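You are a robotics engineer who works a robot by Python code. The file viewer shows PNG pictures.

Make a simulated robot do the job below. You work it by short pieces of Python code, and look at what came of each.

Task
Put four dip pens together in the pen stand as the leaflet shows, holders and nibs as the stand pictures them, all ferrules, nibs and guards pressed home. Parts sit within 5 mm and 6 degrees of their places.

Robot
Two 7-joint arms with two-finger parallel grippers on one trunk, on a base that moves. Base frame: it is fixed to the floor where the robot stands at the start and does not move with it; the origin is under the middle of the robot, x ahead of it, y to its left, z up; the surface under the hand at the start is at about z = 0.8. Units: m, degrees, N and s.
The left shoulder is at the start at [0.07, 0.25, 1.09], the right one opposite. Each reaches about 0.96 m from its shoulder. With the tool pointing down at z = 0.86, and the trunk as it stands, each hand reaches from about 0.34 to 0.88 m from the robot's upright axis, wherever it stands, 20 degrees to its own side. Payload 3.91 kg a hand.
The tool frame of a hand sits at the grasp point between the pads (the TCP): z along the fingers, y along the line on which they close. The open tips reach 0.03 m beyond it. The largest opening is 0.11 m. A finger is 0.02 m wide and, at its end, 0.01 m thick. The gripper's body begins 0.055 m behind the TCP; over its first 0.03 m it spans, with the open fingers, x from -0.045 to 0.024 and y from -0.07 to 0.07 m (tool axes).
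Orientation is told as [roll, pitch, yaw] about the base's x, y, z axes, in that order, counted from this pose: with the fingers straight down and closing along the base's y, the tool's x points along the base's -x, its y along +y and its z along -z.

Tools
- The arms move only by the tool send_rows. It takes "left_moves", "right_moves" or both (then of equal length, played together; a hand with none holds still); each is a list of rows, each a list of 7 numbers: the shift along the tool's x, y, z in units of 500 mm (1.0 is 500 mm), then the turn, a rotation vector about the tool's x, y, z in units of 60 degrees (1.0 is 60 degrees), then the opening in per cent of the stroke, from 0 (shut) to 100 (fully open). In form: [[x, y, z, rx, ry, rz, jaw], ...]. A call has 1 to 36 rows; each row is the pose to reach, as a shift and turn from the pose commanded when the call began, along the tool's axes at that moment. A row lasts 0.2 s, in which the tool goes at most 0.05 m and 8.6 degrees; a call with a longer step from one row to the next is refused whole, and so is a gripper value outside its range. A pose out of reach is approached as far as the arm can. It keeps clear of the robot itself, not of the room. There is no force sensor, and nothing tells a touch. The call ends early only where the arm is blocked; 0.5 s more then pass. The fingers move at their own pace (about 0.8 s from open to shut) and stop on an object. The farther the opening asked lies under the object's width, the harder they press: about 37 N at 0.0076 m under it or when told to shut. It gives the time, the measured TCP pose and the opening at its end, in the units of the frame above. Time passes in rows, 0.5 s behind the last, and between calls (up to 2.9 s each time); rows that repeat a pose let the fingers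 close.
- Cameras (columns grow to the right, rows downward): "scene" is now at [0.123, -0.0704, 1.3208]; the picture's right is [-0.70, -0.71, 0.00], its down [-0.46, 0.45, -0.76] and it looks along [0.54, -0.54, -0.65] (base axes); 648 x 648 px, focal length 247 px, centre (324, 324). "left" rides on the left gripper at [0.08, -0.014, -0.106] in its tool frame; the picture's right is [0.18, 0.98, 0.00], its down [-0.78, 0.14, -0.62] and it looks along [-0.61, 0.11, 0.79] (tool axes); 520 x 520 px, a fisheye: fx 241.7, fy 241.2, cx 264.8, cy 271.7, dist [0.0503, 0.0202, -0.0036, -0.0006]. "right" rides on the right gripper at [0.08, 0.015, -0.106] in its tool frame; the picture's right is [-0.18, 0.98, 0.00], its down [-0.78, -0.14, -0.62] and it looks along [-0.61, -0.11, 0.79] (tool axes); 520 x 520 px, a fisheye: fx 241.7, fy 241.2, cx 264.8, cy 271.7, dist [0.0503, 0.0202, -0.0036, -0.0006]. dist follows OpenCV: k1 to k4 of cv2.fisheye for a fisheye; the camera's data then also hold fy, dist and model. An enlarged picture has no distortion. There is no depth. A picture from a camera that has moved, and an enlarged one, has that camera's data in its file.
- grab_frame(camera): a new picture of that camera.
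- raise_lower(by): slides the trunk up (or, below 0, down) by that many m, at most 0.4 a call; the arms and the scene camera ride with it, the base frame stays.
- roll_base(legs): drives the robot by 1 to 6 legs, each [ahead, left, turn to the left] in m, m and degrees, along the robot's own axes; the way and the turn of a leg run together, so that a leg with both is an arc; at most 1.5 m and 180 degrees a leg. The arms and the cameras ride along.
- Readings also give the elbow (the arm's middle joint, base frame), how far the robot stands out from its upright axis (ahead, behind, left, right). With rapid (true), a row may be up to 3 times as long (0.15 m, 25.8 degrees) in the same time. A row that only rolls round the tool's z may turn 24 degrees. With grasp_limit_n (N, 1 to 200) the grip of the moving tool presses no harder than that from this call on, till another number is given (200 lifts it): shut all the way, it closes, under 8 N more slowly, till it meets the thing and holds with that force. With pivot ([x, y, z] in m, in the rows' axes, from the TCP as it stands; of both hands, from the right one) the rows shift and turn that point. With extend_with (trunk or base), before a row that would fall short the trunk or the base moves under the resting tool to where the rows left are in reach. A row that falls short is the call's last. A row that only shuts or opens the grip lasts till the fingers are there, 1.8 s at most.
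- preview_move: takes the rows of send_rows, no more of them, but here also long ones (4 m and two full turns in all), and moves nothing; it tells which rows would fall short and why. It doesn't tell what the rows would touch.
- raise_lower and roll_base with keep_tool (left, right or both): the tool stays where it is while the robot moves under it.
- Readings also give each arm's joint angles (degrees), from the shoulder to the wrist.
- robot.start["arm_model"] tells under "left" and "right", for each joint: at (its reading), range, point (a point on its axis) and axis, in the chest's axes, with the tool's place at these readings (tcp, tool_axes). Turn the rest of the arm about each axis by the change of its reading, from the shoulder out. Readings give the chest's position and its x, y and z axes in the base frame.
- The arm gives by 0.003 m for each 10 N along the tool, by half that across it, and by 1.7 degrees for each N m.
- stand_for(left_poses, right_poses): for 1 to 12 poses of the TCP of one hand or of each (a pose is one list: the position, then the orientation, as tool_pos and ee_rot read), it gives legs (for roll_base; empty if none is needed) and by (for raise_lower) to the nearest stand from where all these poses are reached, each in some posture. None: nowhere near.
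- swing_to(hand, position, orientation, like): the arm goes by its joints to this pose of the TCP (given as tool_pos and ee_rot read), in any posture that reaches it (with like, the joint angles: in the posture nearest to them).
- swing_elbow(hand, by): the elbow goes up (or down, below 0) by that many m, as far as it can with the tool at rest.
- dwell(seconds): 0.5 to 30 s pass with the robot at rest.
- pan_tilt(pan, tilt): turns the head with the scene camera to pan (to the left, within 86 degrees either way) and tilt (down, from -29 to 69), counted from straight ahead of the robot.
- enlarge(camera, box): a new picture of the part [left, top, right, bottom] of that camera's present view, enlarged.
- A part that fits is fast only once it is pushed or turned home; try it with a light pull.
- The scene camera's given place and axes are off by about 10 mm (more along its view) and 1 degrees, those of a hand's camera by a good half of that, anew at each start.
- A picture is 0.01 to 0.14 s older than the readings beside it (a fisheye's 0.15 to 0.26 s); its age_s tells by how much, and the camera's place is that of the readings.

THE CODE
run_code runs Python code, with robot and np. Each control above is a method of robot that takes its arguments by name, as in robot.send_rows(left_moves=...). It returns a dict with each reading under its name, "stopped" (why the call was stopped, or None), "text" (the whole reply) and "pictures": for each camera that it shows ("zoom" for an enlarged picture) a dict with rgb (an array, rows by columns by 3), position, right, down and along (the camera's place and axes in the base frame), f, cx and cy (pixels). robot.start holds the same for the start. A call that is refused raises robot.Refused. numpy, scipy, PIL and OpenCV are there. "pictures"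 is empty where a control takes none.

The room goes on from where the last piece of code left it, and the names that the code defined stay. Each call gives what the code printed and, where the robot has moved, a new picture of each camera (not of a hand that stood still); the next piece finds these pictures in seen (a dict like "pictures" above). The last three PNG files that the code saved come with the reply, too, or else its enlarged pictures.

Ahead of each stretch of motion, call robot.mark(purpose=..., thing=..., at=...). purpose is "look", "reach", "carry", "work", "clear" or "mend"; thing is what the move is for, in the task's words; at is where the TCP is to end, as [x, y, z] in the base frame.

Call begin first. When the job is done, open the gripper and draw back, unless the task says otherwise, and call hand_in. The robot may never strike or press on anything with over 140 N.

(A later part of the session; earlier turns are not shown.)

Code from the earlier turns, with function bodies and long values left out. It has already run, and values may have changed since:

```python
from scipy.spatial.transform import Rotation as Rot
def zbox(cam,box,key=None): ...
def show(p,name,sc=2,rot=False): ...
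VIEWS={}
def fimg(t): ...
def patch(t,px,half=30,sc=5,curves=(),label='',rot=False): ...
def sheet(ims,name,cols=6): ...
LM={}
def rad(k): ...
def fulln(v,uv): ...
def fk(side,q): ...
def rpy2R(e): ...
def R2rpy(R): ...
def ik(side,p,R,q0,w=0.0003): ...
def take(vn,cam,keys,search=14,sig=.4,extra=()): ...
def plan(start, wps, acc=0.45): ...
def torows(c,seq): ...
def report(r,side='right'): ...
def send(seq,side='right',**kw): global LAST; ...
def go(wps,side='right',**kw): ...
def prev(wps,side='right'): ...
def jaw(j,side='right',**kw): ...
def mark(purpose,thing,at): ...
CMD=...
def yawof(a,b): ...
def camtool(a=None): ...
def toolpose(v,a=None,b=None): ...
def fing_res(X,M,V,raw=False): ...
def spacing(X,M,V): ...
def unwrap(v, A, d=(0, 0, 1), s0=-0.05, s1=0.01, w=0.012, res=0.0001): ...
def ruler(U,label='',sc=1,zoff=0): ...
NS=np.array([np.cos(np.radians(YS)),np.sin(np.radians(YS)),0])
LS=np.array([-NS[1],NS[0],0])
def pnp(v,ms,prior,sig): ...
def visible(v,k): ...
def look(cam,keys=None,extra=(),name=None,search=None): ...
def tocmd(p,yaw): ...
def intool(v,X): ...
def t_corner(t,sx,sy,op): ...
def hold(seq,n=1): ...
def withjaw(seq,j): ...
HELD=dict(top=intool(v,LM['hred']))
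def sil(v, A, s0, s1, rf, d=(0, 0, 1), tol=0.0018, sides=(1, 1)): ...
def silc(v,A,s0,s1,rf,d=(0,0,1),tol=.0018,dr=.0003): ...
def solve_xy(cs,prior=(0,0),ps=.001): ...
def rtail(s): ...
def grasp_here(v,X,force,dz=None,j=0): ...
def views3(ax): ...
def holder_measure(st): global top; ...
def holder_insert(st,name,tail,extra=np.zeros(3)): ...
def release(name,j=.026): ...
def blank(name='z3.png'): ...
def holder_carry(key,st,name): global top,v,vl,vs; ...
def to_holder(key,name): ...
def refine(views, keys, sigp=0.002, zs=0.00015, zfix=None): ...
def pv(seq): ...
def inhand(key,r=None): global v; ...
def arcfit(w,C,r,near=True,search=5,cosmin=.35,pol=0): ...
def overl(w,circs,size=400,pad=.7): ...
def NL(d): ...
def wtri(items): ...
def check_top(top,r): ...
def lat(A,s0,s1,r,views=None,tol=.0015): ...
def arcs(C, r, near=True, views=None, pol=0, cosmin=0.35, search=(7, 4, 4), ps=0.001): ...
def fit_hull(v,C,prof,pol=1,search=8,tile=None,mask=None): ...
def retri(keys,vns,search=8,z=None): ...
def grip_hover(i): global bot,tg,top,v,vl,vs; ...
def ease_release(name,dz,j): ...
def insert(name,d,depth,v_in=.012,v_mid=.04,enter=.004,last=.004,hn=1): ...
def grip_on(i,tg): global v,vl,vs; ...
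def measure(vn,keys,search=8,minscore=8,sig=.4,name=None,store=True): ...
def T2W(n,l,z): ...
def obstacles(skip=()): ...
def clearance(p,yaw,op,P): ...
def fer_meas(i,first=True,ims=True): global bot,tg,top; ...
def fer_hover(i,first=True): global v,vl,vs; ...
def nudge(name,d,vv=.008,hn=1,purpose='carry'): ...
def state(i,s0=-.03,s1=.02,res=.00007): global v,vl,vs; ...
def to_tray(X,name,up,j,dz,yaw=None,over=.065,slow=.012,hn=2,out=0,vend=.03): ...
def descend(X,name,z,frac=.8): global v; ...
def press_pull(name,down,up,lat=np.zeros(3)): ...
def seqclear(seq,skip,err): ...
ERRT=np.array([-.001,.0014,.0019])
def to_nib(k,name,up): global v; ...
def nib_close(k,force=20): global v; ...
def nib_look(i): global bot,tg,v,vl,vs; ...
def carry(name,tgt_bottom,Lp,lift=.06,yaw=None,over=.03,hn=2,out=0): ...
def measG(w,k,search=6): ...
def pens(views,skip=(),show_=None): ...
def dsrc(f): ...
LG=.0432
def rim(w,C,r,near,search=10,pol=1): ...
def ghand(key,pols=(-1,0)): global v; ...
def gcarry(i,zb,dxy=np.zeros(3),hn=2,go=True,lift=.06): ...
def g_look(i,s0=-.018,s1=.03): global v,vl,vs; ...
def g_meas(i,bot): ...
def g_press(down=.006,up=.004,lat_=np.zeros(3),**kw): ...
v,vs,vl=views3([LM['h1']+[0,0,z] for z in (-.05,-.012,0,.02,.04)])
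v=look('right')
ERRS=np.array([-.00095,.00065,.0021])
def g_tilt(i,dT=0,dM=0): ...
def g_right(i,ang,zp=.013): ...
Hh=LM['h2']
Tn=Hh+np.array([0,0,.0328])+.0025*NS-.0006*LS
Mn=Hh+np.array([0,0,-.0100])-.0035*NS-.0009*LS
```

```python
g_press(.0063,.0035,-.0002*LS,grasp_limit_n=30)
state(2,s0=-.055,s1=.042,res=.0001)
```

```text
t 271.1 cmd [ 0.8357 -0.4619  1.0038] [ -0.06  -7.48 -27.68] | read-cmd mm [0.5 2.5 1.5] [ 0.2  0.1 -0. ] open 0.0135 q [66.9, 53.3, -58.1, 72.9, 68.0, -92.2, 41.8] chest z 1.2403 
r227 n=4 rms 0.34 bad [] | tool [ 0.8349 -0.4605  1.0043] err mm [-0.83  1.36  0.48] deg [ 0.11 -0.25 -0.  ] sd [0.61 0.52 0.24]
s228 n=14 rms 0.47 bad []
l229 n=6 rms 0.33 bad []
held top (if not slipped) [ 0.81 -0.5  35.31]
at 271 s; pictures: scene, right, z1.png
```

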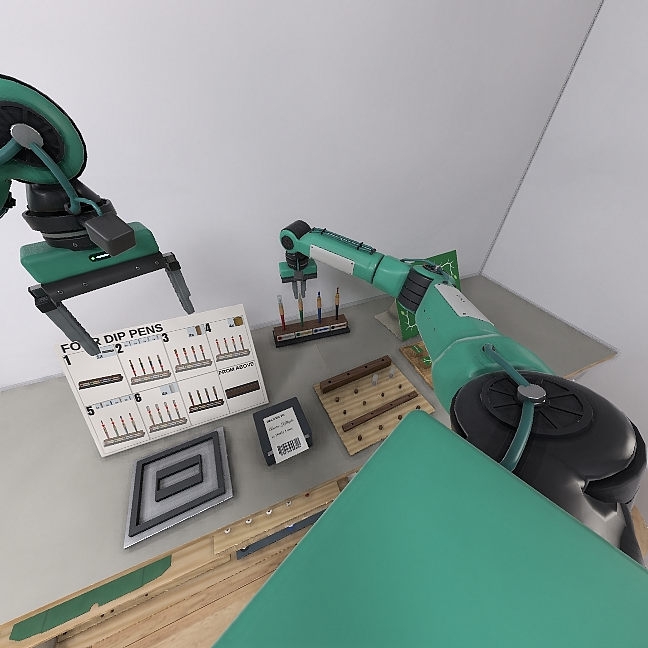

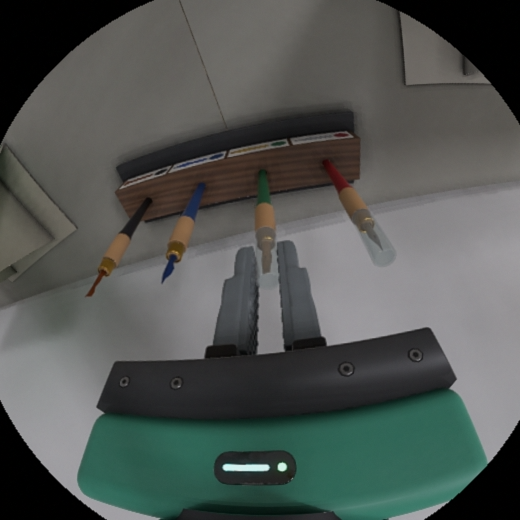

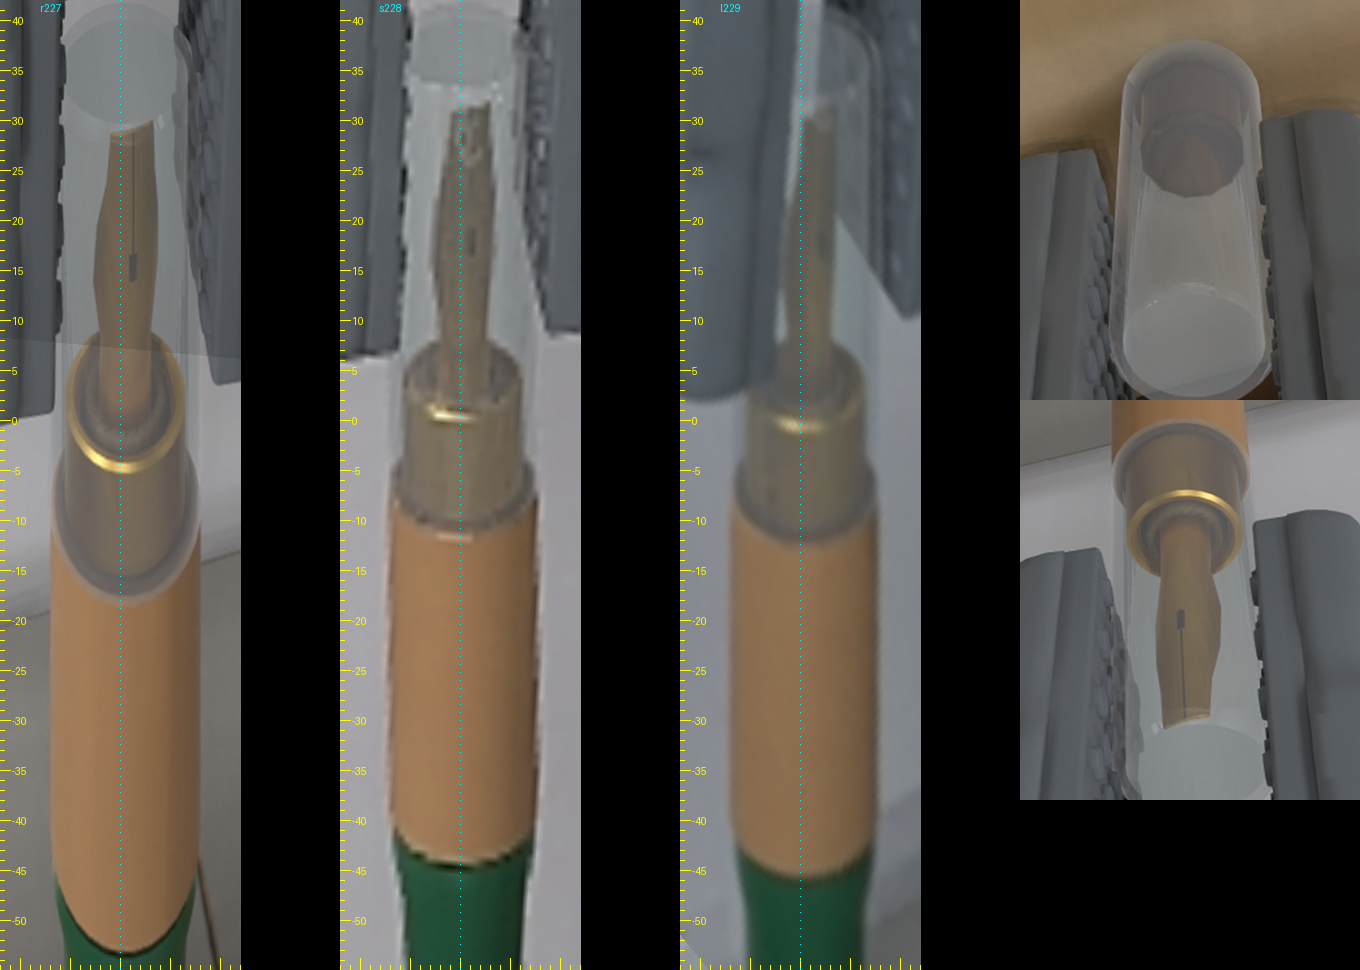

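```python
ease_release('guard',.0040,.026)
v,vs,vl=views3([LM['h2']+[0,0,z] for z in (-.06,-.045,-.012,0,.02,.04)])
pens([vs,vl,v])
sheet([ruler(unwrap(w,LM['h2'],s0=-.06,s1=.042,w=.014,res=.0001),w['name']) for w in (v,vs,vl)],'z1.png',4)
```

```text
t 272.2 cmd [ 0.8357 -0.4619  0.9998] [ -0.06  -7.48 -27.68] | read-cmd mm [-0.5  1.7  2.1] [0.3 0.1 0.1] open 0.026 q [66.5, 53.3, -58.1, 72.8, 68.0, -91.8, 41.7] chest z 1.2404 
r230 n=4 rms 0.44 bad [] | tool [ 0.8344 -0.4605  1.0014] err mm [-1.3   1.4   1.58] deg [ 0.16 -0.26 -0.01] sd [0.6  0.5  0.24]
s231 n=14 rms 0.49 bad []
l232 n=6 rms 0.24 bad []
   G1 N,L,z [ -0.27  -0.1  106.99] sd [0.18 0.17 0.08] seen ['s231', 'l232', 'r230']
   G2 N,L,z [ -0.22  -0.33 107.  ] sd [0.18 0.19 0.08] seen ['s231', 'l232', 'r230']
   G3 N,L,z [ -0.81   0.   107.  ] sd [0.17 0.17 0.08] seen ['s231', 'l232', 'r230']
   G4 N,L,z [ -0.18  -0.12 107.  ] sd [0.18 0.2  0.08] seen ['s231', 'l232', 'r230']
   cost 3.5
   err [-1.2021  1.4702  1.5823] [ 0.1371 -0.2256 -0.0171]
at 272 s; pictures: scene, right, z1.png
```

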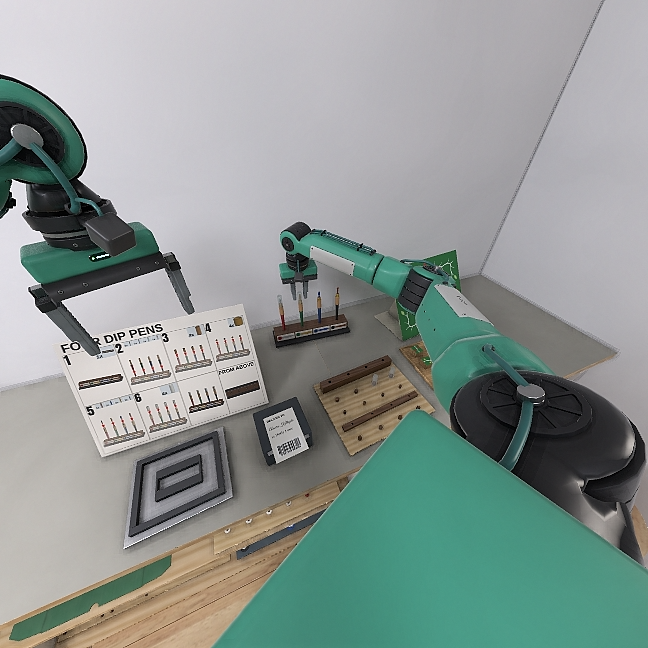

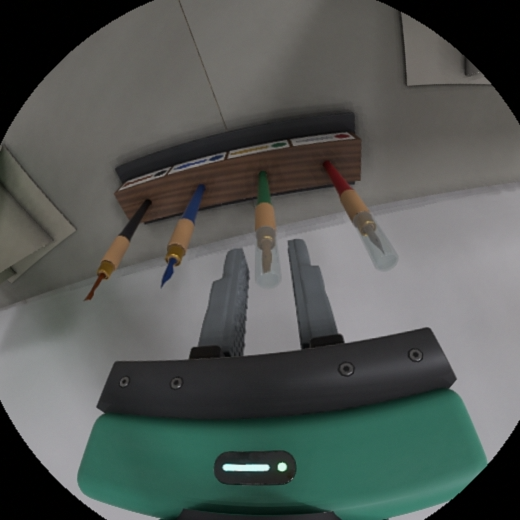

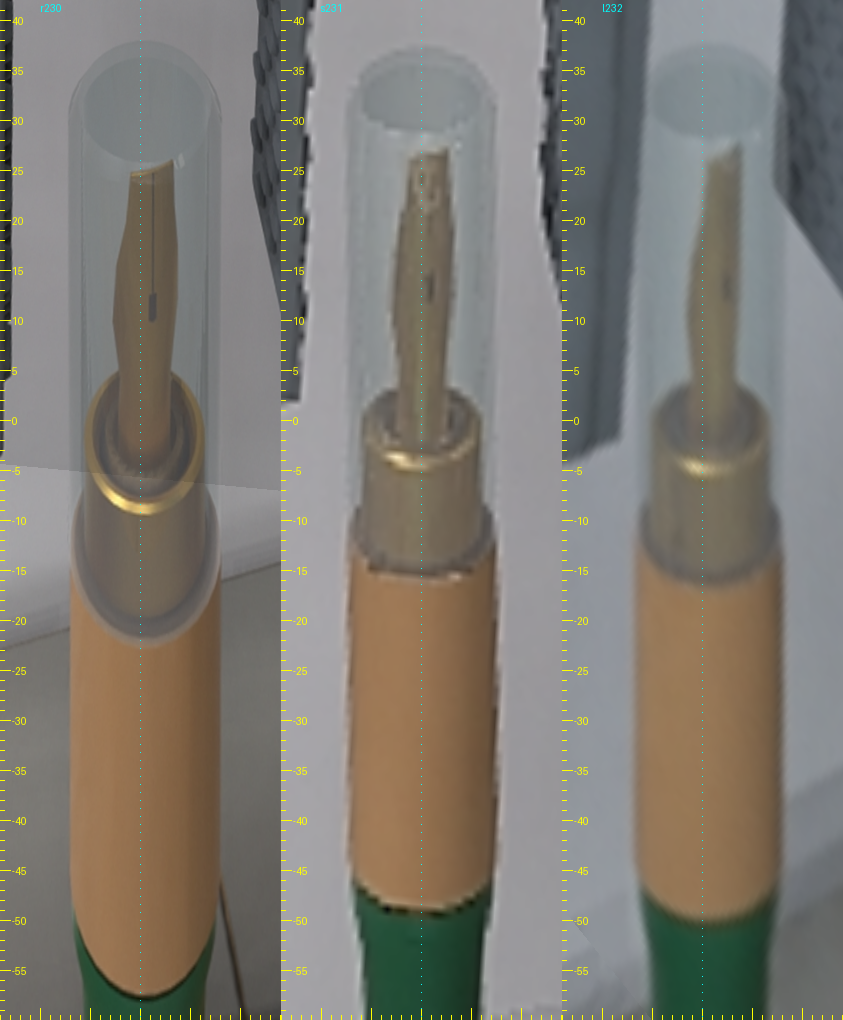

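```python
seq=to_tray(LM['c3'],'guard',.03,.028,.037)
seqclear(seq,('c1','c2','c3'),ERRT)
assert pv(seq); send(seq)
v=look('right'); print(intool(v,LM['c3'])*1e3)
show(zbox('right',[187,175,347,335]),'z1.png',1.2)
```

```text
least clearance 31.7 [ 0.5001 -0.466   0.8881]
19 every row is in reach
t 276.2 cmd [ 0.5011 -0.4674  0.8862] [ -0.07   0.02 -27.68] | read-cmd mm [-1.8  1.8  1.4] [-0.   0.3  0.1] open 0.0273 q [42.4, 94.9, -73.0, 121.0, 76.5, -62.3, 57.6] chest z 1.241 
r233 n=7 rms 0.35 bad [] | tool [ 0.4986 -0.4662  0.8887] err mm [-2.43  1.26  2.48] deg [ 0.04 -0.    0.14] sd [0.34 0.29 0.1 ]
[-1.2243  0.805  37.5788]
at 276 s; pictures: scene, right, z1.png
```

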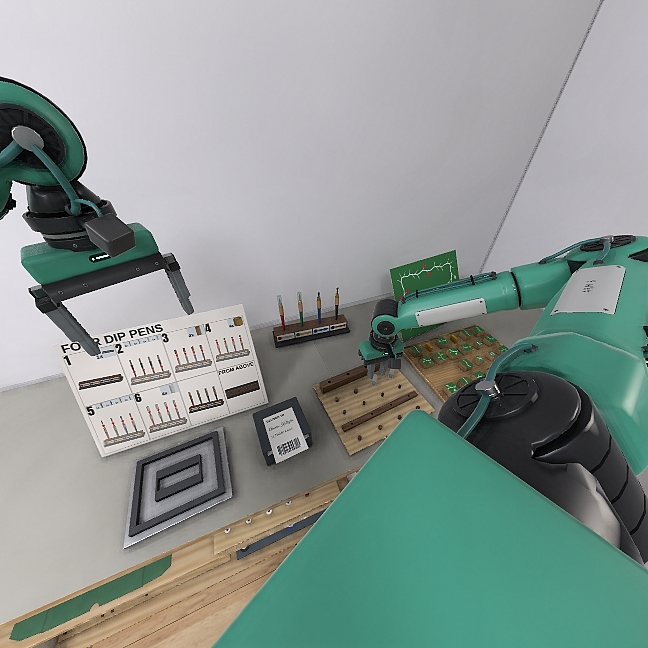

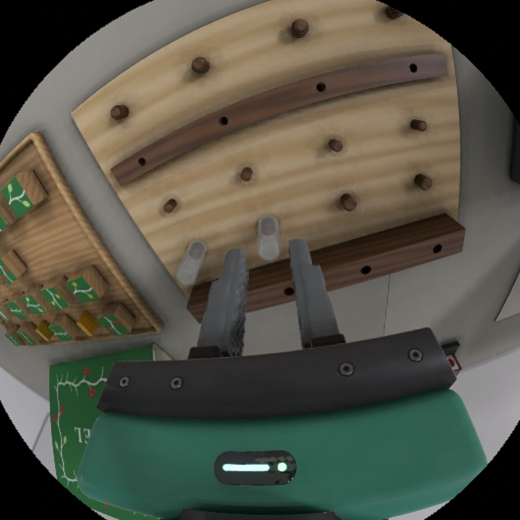

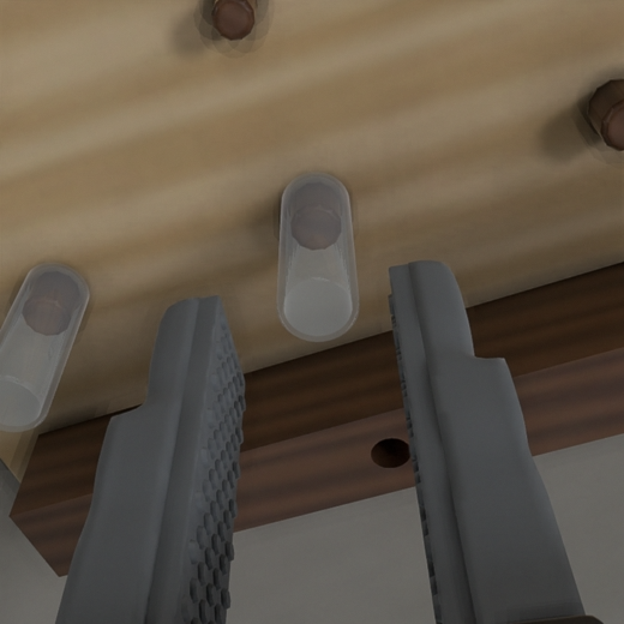

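```python
descend(LM['c3'],'guard',LM['c3'][2]-.002,frac=.5)
jaw(0,grasp_limit_n=30)
ghand('c3')
```

```text
t 277.7 cmd [ 0.5018 -0.4673  0.8466] [ -0.07   0.02 -27.68] | read-cmd mm [0.2 1.  1.6] [-0.   0.3  0.1] open 0.0273 q [39.7, 91.4, -75.0, 117.6, 72.9, -58.8, 58.8] chest z 1.241 
r234 n=4 rms 0.23 bad [] | tool [ 0.5009 -0.4662  0.8498] err mm [-0.85  1.16  3.2 ] deg [-0.01 -0.04  0.17] sd [0.32 0.3  0.11]
[ 0.85   -0.2487 -1.2833] tips over tray 11.8
t 278.7 cmd [ 0.5018 -0.4673  0.8466] [ -0.07   0.02 -27.68] | read-cmd mm [-0.3  1.5  1.6] [-0.1 -0.   0.2] open 0.0141 q [39.6, 91.5, -75.0, 117.9, 72.4, -58.7, 59.2] chest z 1.241 
r235 n=5 rms 0.95 bad [] | tool [ 0.5008 -0.466   0.8485] err mm [-0.93  1.39  1.88] deg [-0.18 -0.08  0.18] sd [0.32 0.3  0.1 ]
top moved [1.38 0.29 0.  ] bottom moved [0.98 0.36 0.  ] res 0.6 0.47
in hand top [-0.71 -0.14 -2.6 ] bottom [-0.21  0.08 40.6 ] ax [-0.0116 -0.0051 -0.9999]
at 279 s; pictures: scene, right, z2.png, z1.png
```

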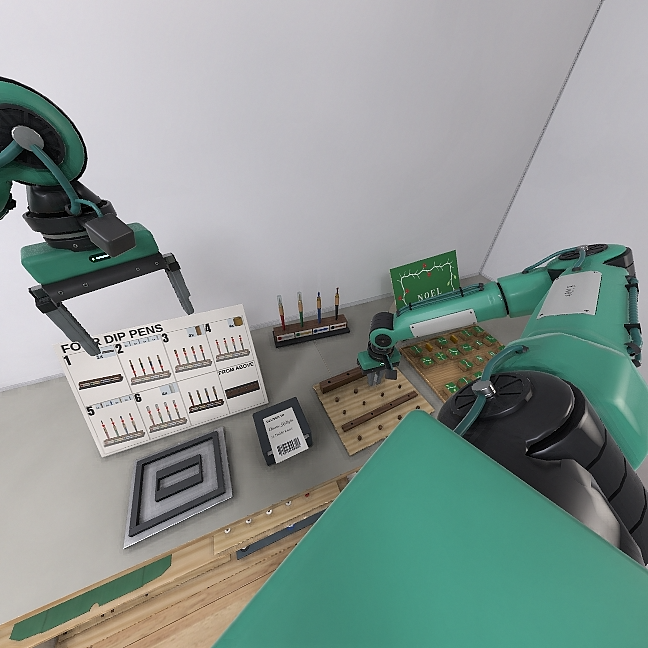

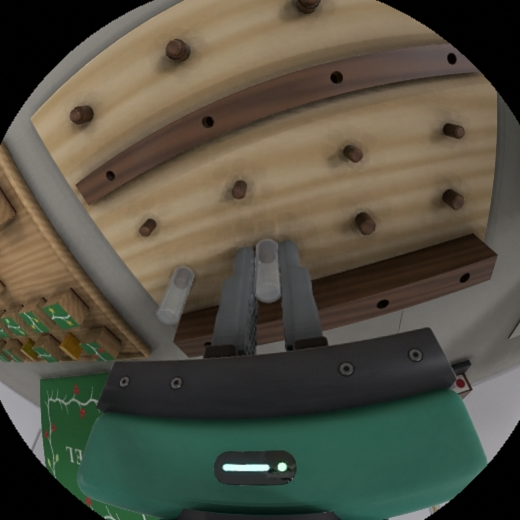

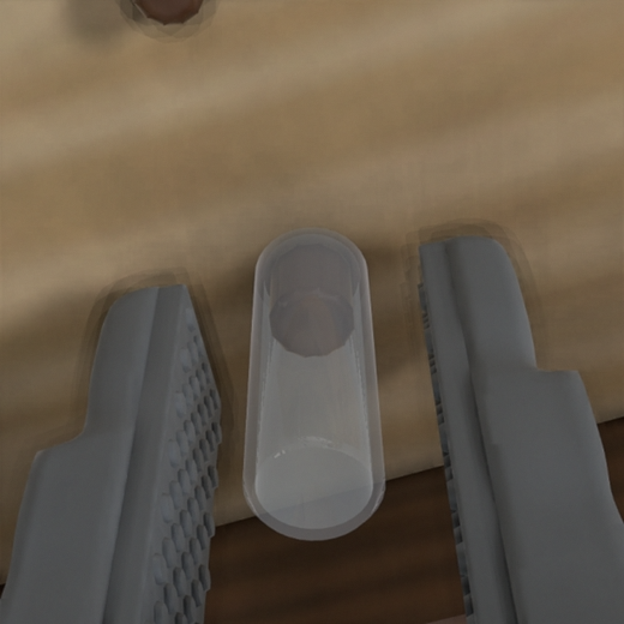

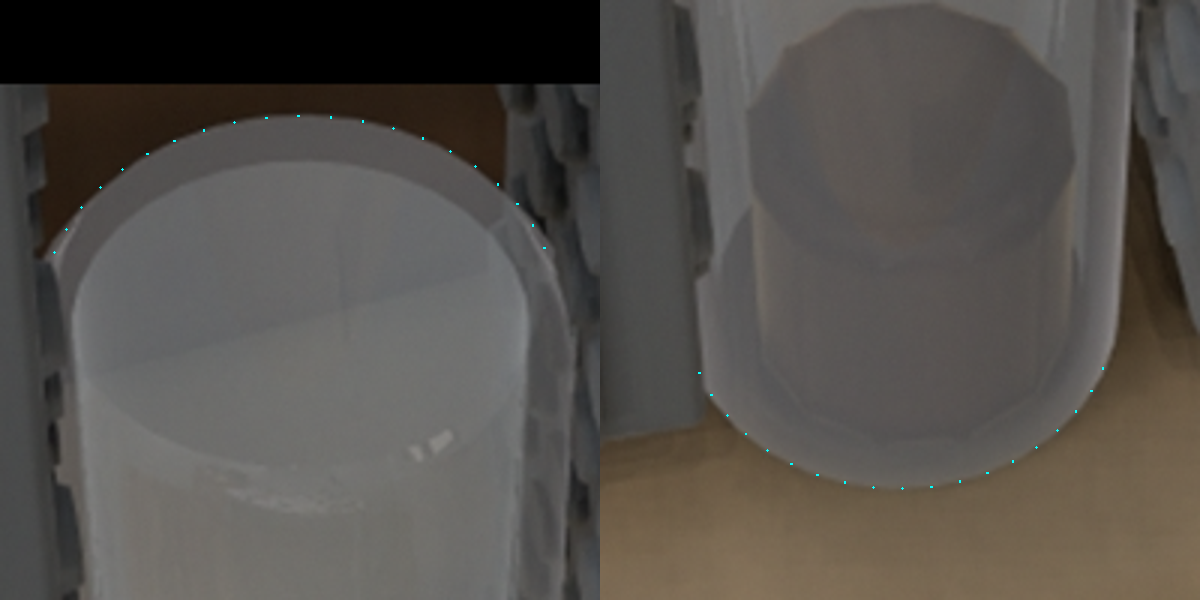

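```python
ERRS=np.array([-.0014,.0011,.0019])
LM['h3'][:2]=LM['G3'][:2]
gcarry(3,.0015)
bot=g_look(3)
g_meas(3,bot)
```

```text
28 every row is in reach
t 284.4 cmd [ 0.8051 -0.5214  1.002 ] [ -0.36  -0.64 -27.68] | read-cmd mm [-0.8  2.1  1. ] [ 0.1 -0.2  0.1] open 0.0141 q [67.1, 57.1, -57.6, 67.8, 72.9, -96.3, 33.7] chest z 1.2378 
r236 n=4 rms 0.49 bad [] | tool [ 0.8038 -0.5204  1.0038] err mm [-1.23  1.01  1.81] deg [ 0.05 -0.07  0.1 ] sd [0.59 0.53 0.24]
s237 n=13 rms 0.53 bad []
l238 n=6 rms 0.54 bad []
predicted mouth [0.21 0.   1.41]
   G1 N,L,z [ -0.18  -0.14 106.98] sd [0.2  0.18 0.08] seen ['s237', 'l238', 'r236']
   G2 N,L,z [ -0.02  -0.28 107.  ] sd [0.18 0.18 0.08] seen ['s237', 'l238', 'r236']
   G3 N,L,z [ -0.76   0.   106.99] sd [0.17 0.17 0.08] seen ['s237', 'l238', 'r236']
   G4 N,L,z [ -0.13  -0.2  106.99] sd [0.17 0.16 0.08] seen ['s237', 'l238', 'r236']
   cost 4.0
   err [-1.6913  1.471   1.9408] [-0.0907 -0.2222  0.0958]
tool err [-1.69  1.47  1.94] mouth - G [-0.33  0.16  1.55] G-h [  0.05   0.   -11.01]
mouth by rim [-0.35  0.1   1.54] cork top by rim [  0.74  -0.46 -11.01] in hand [-0.14  0.02 40.6 ] 0.5061799608211324 0.8096307898719594
    r236 c -0.11 dr -0.00 sc 7    s237 c -0.21 dr -0.11 sc 86    l238 c -0.07 dr -0.14 sc 87 -> NL [-0.03  0.15]
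mouth - ferrule [-0.32 -0.05  1.54]
at 284 s; pictures: scene, right, z1.png, z2.png
```

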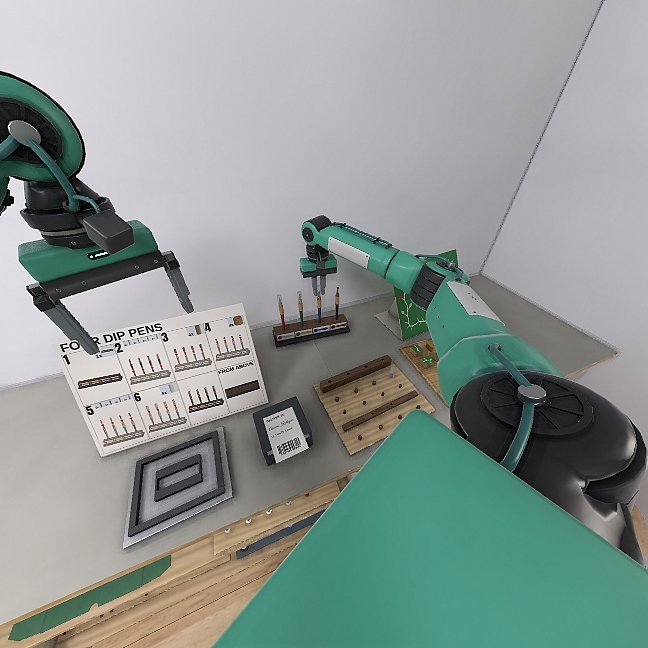

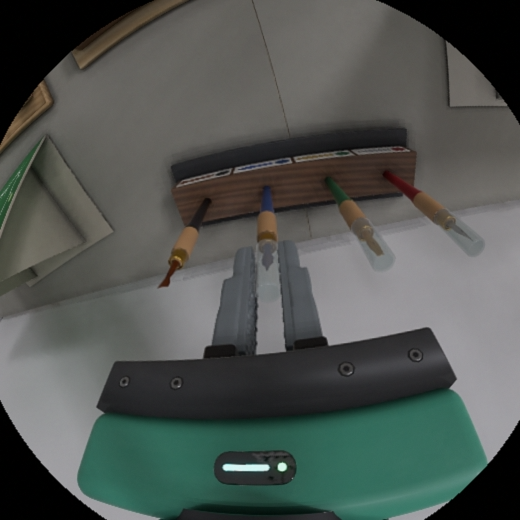

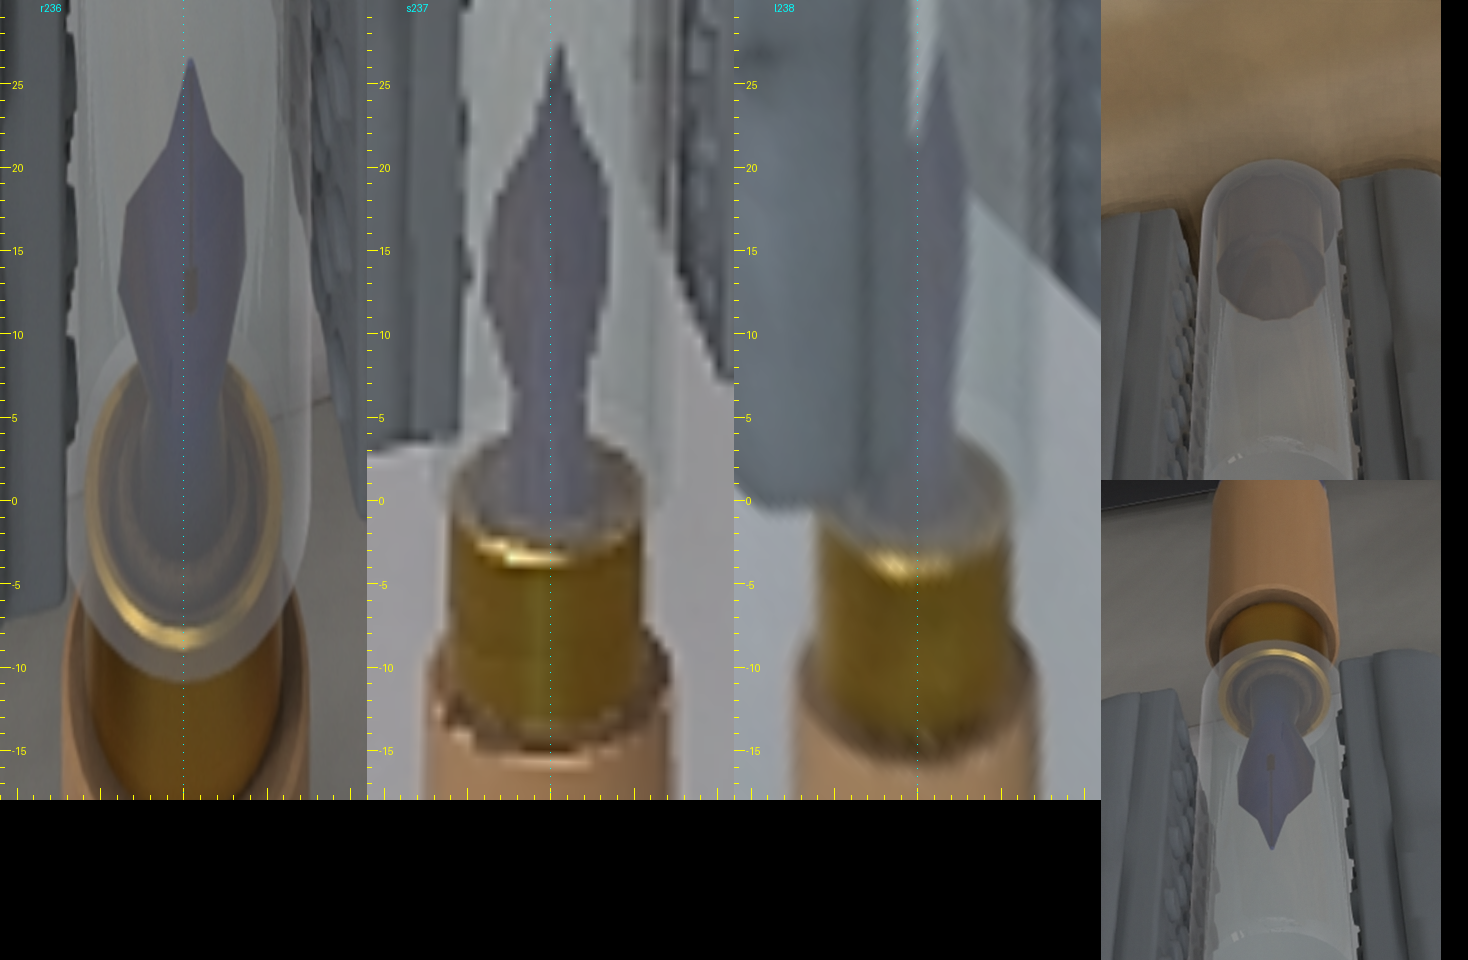

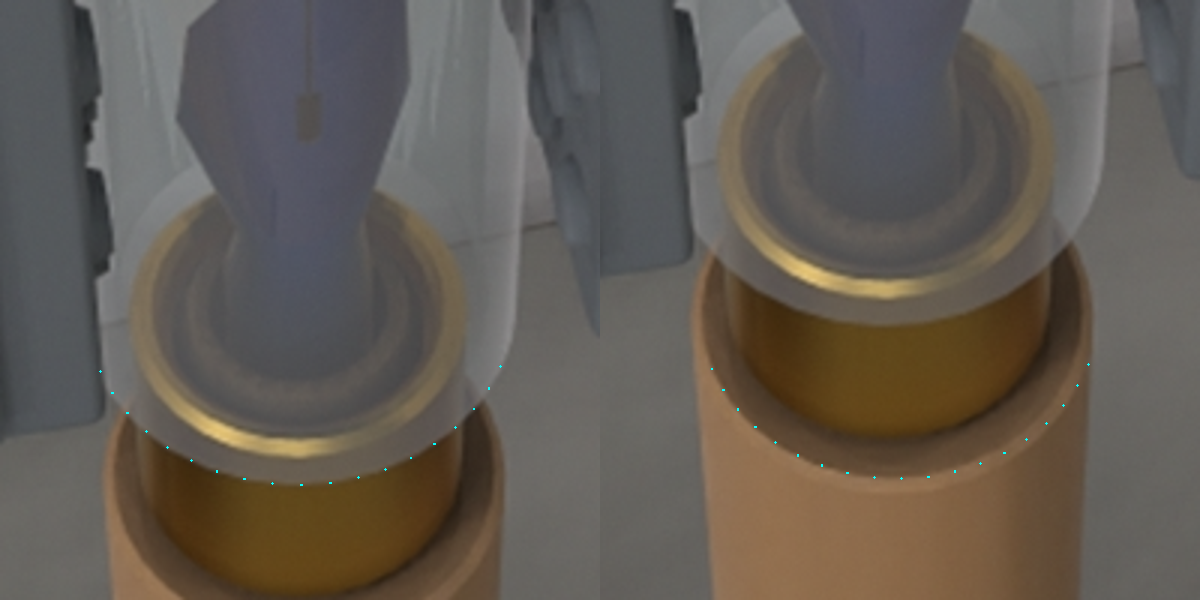

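```python
VV={w['name']:w for w in (VIEWS.values() if isinstance(VIEWS,dict) else VIEWS)}
def ringfit(w,Hh,zm,N0=0):
    F,m1=rim(w,Hh+np.array([0,0,-.0015]),.006,True,pol=-1,search=6)
    M,m2=rim(w,Hh+np.array([0,0,zm])+N0*NS,.0075,True,pol=0,search=5)
    print(w['name'],'ferrule',NL(F-Hh),'mouth',NL(M-Hh),'diff',NL(M-F),round(m1['res'],2),round(m2['res'],2))
    return [patch(m['tile'],m['px'],80,2.2,[m['P']],w['name'],rot=True) for m in (m1,m2)]
ims=[]
for nm,i,zm,N0 in (('r197',1,.00337,-.0007),('r215',2,.00086,-.0008),('r218',2,.0016,0),('r230',2,-.0108,-.0003),('r209',1,-.0108,0),('r236',3,.00154,-.0003)):
    try: ims+=ringfit(VV[nm],LM['h%d'%i],zm,N0)
    except Exception as e: print(nm,repr(e))
sheet(ims,'z1.png',4)
```

```text
r197 ferrule [ 0.99  0.25 -1.5 ] mouth [-0.7  -0.64  3.37] diff [-1.69 -0.89  4.87] 0.6 0.8
r215 ferrule [ 0.63 -0.36 -1.5 ] mouth [-0.84  0.07  0.86] diff [-1.47  0.42  2.36] 0.08 0.24
r218 ferrule [ 0.36 -0.36 -1.5 ] mouth [0.01 0.14 1.6 ] diff [-0.35  0.5   3.1 ] 0.87 0.67
r230 ferrule [-0.07 -0.42 -1.5 ] mouth [ -0.73  -0.38 -10.8 ] diff [-0.66  0.04 -9.3 ] 0.92 0.25
r209 ferrule [ 0.56 -0.26 -1.5 ] mouth [  0.37  -0.57 -10.8 ] diff [-0.19 -0.31 -9.3 ] 0.1 0.66
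r236 ferrule [-0.06 -0.7  -1.5 ] mouth [-0.35  0.1   1.54] diff [-0.29  0.8   3.04] 1.44 0.51
at 284 s; pictures: z1.png
```

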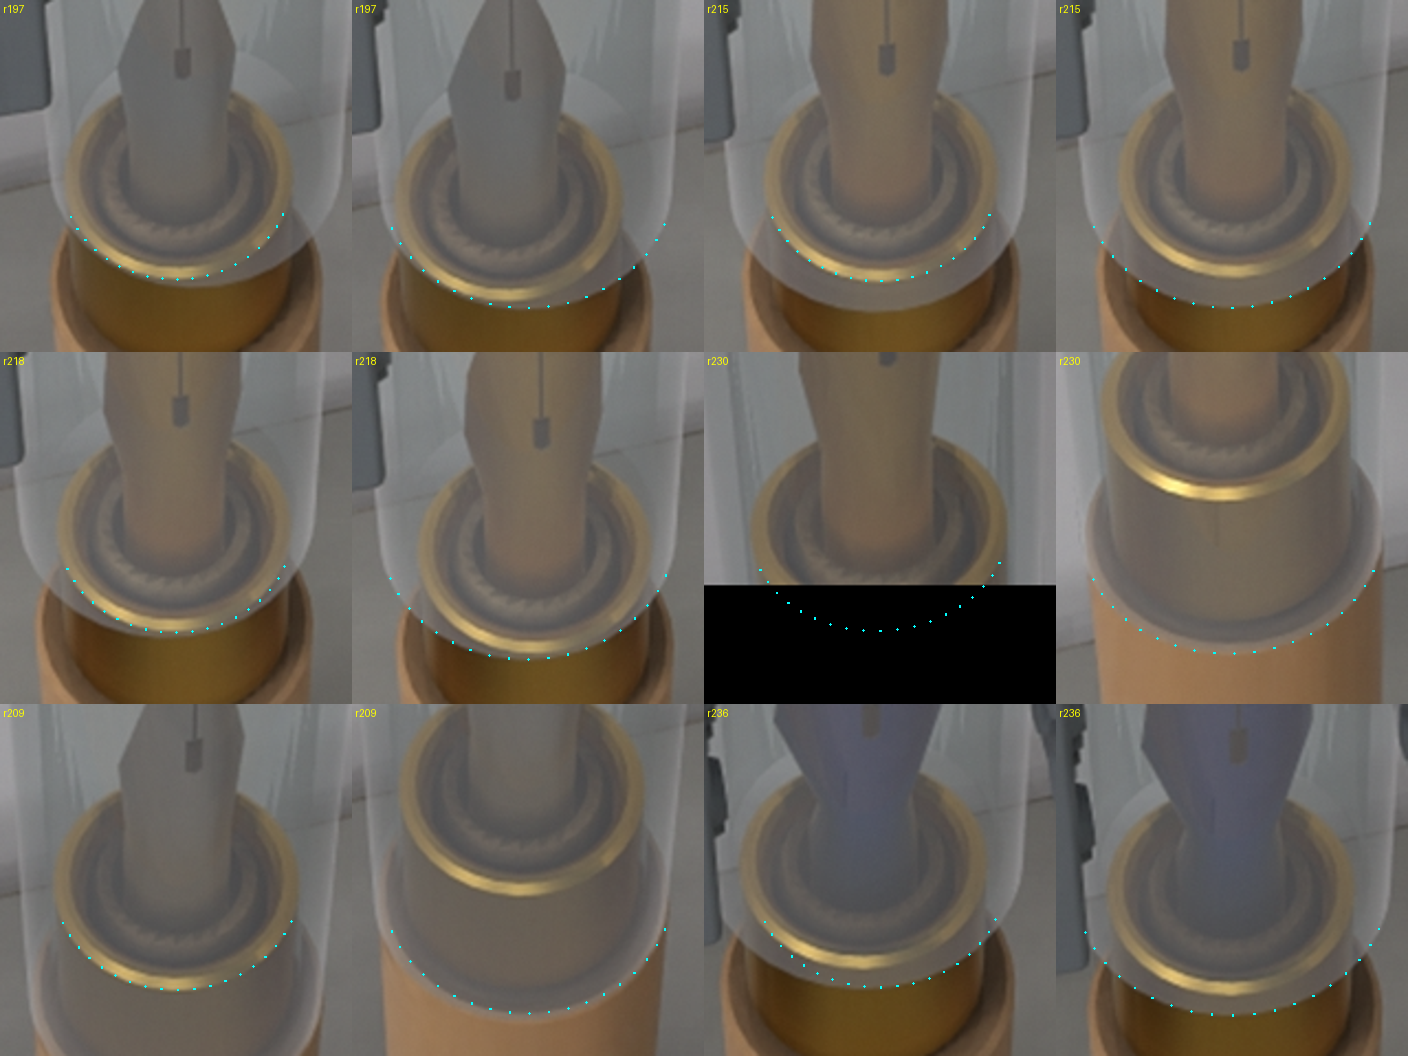

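```python
insert('guard', .00075*NS-.00005*LS-np.array([0,0,.0018]), .0100, v_in=.006, v_mid=.012, hn=1)
bot=g_look(3,s0=-.025,s1=.04)
pens([vs,vl,v],skip=('G3',))
```

```text
t 286.5 cmd [ 0.8057 -0.5218  0.9902] [ -0.36  -0.64 -27.68] | read-cmd mm [-1.1  1.7  1.3] [ 0.1 -0.2  0.1] open 0.0141 q [66.1, 56.8, -57.6, 67.2, 72.7, -95.1, 33.4] chest z 1.2378 
r239 n=4 rms 0.50 bad [] | tool [ 0.8044 -0.5205  0.9929] err mm [-1.27  1.34  2.64] deg [-0.07 -0.31  0.15] sd [0.6  0.51 0.24]
s240 n=13 rms 0.38 bad []
l241 n=6 rms 0.53 bad []
predicted mouth [ 0.95  0.23 -9.55]
   G1 N,L,z [ -0.3   -0.17 106.98] sd [0.2  0.17 0.08] seen ['s240', 'l241', 'r239']
   G2 N,L,z [ -0.06  -0.22 107.  ] sd [0.17 0.18 0.08] seen ['s240', 'l241', 'r239']
   G3 N,L,z [ -0.75   0.02 107.  ] sd [0.17 0.16 0.08] seen ['s240', 'l241', 'r239']
   G4 N,L,z [ -0.19  -0.2  106.99] sd [0.17 0.16 0.08] seen ['s240', 'l241', 'r239']
   cost 3.2
   err [-1.2722  1.5234  2.7363] [-0.1253 -0.3048  0.1377]
at 287 s; pictures: scene, right, z1.png
```

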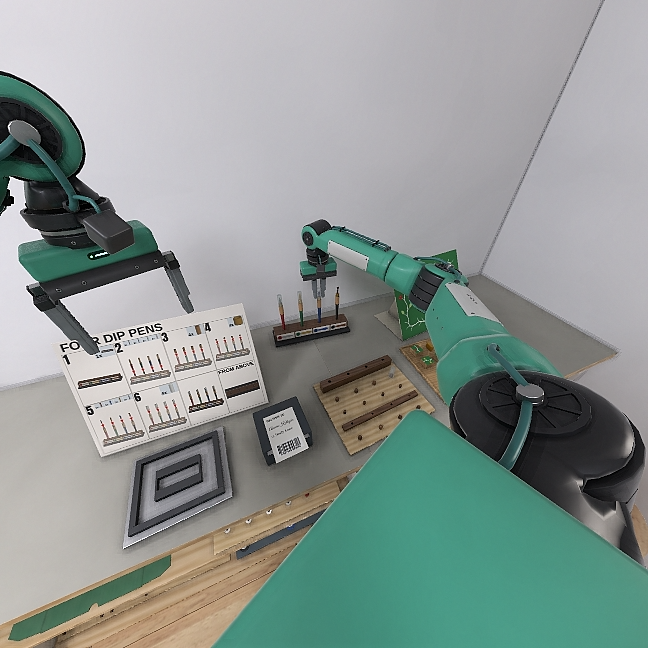

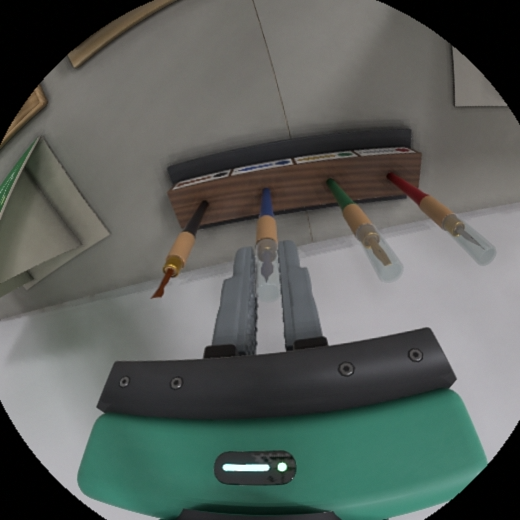

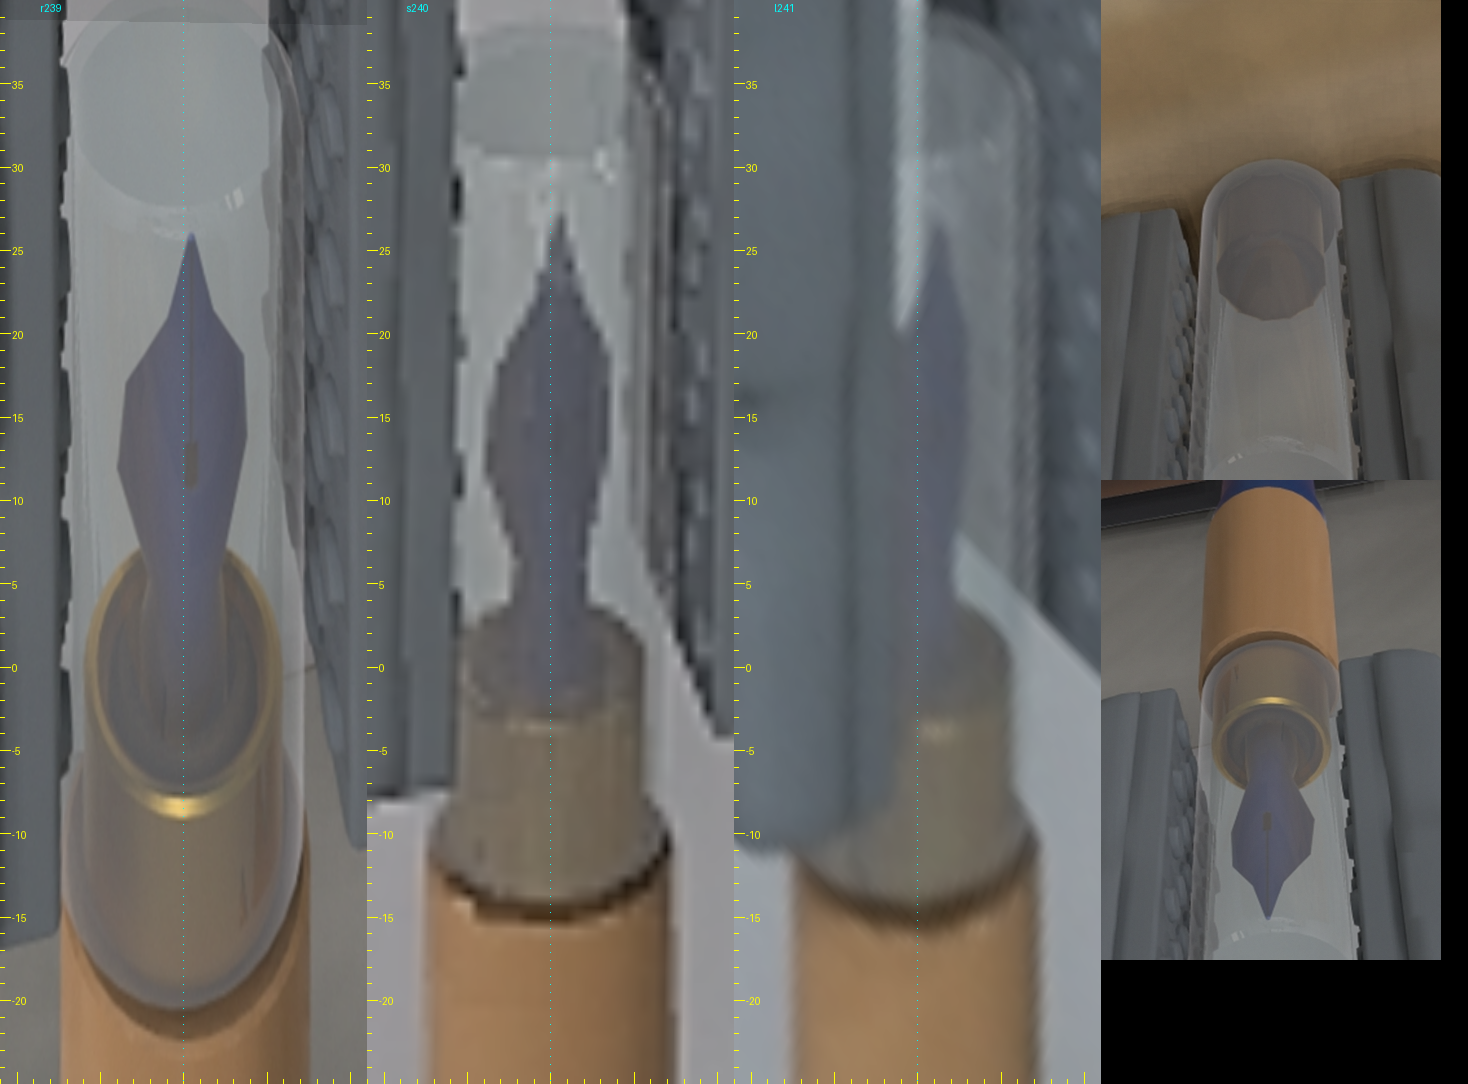

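```python
g_press(.0065,.003,-.0001*NS-.0001*LS)
state(3,s0=-.055,s1=.042,res=.0001)
```

```text
t 288.5 cmd [ 0.8056 -0.5219  0.9932] [ -0.36  -0.64 -27.68] | read-cmd mm [-0.8  0.7  1.6] [-0.   0.   0.1] open 0.0141 q [66.7, 57.0, -58.6, 67.2, 73.3, -94.8, 33.5] chest z 1.2397 
r242 n=4 rms 0.64 bad [] | tool [ 0.804  -0.5207  0.9936] err mm [-1.54  1.11  0.41] deg [-0.09 -0.28  0.14] sd [0.59 0.52 0.25]
s243 n=13 rms 0.52 bad []
l244 n=6 rms 0.55 bad []
held top (if not slipped) [ 0.51 -0.2  34.41]
at 288 s; pictures: scene, z1.png
```

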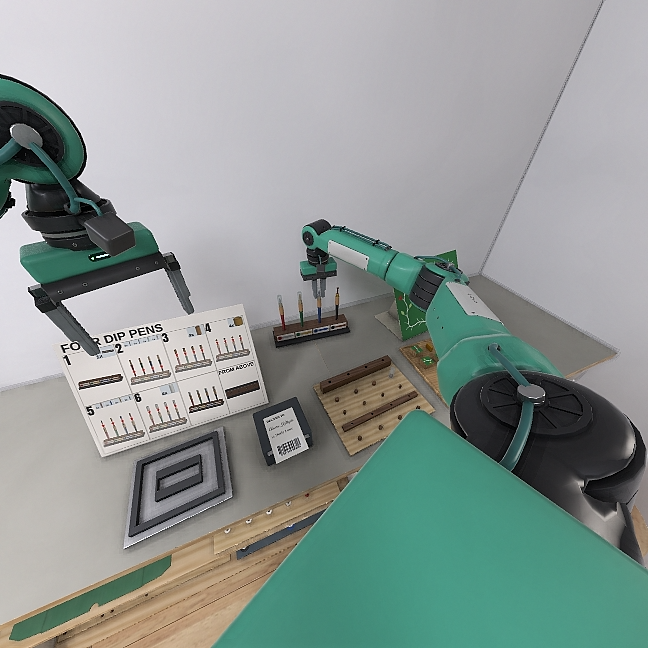

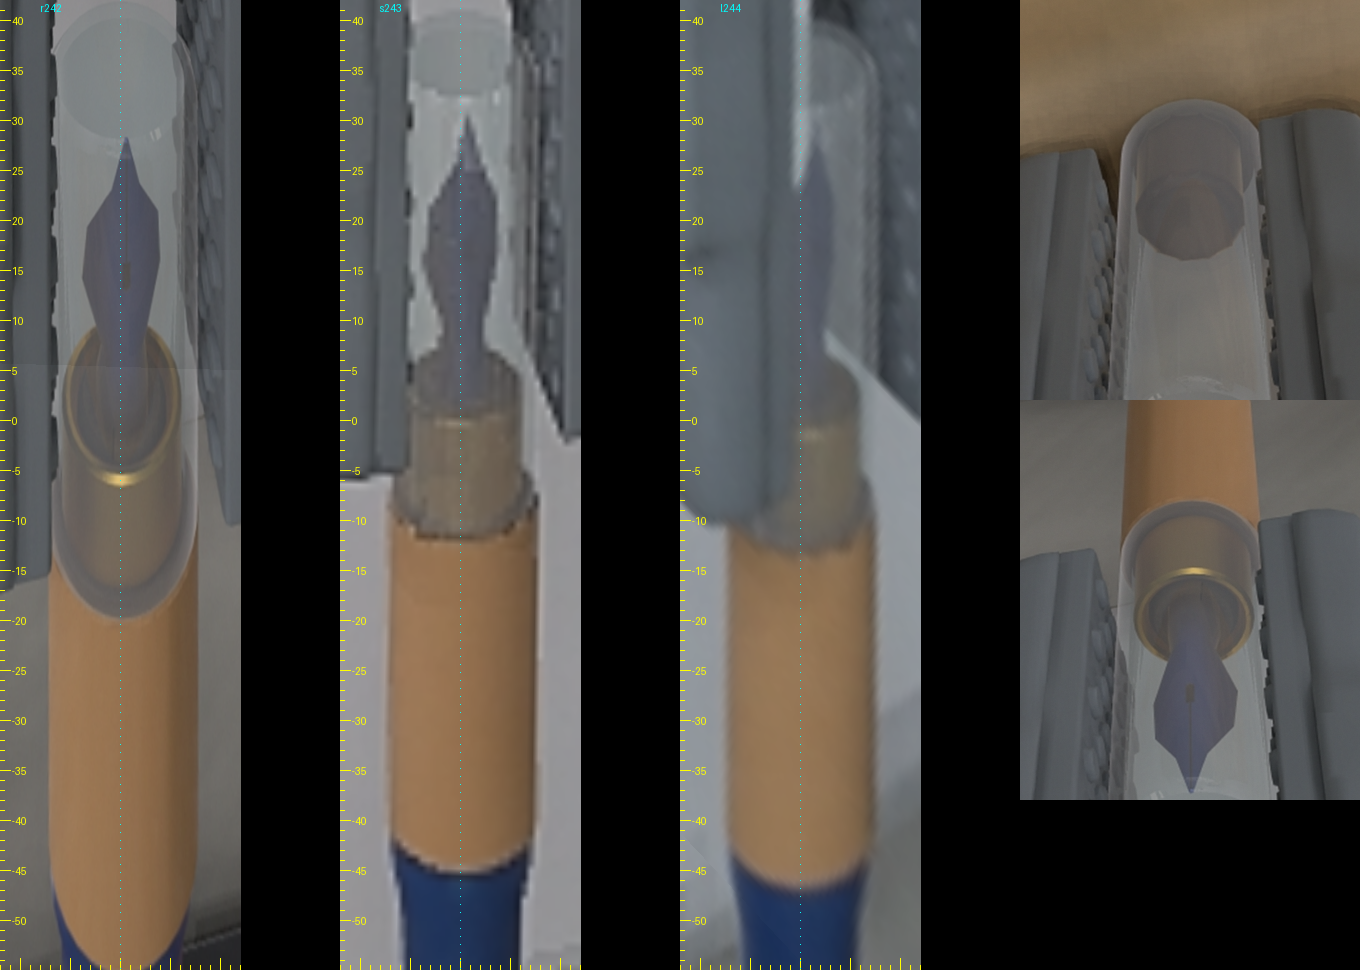

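```python
ease_release('guard',.0037,.026)
seq=to_tray(LM['c4'],'guard',.04,.028,.037)
seqclear(seq,('c1','c2','c3','c4'),ERRT)
assert pv(seq); send(seq)
v=look('right'); print(intool(v,LM['c4'])*1e3)
show(zbox('right',[187,175,347,335]),'z1.png',1.2)
```

```text
t 289.3 cmd [ 0.8056 -0.5219  0.9895] [ -0.36  -0.64 -27.68] | read-cmd mm [1.  1.6 0.5] [0.2 0.1 0.2] open 0.0261 q [66.4, 56.8, -58.7, 66.8, 73.3, -94.6, 33.3] chest z 1.2397 
least clearance 32.4 [ 0.4799 -0.5279  0.8881]
19 every row is in reach
t 293.2 cmd [ 0.4809 -0.5293  0.8862] [ -0.07   0.02 -27.68] | read-cmd mm [0.6 1.3 1.7] [-0.1 -0.2  0.1] open 0.0275 q [40.7, 100.9, -74.0, 116.3, 82.1, -57.0, 46.8] chest z 1.2368 
r245 n=4 rms 0.40 bad [] | tool [ 0.4802 -0.5284  0.8884] err mm [-0.69  0.92  2.2 ] deg [-0.12 -0.33  0.04] sd [0.48 0.44 0.26]
[ 0.71    0.2967 37.294 ]
at 293 s; pictures: scene, right, z1.png
```

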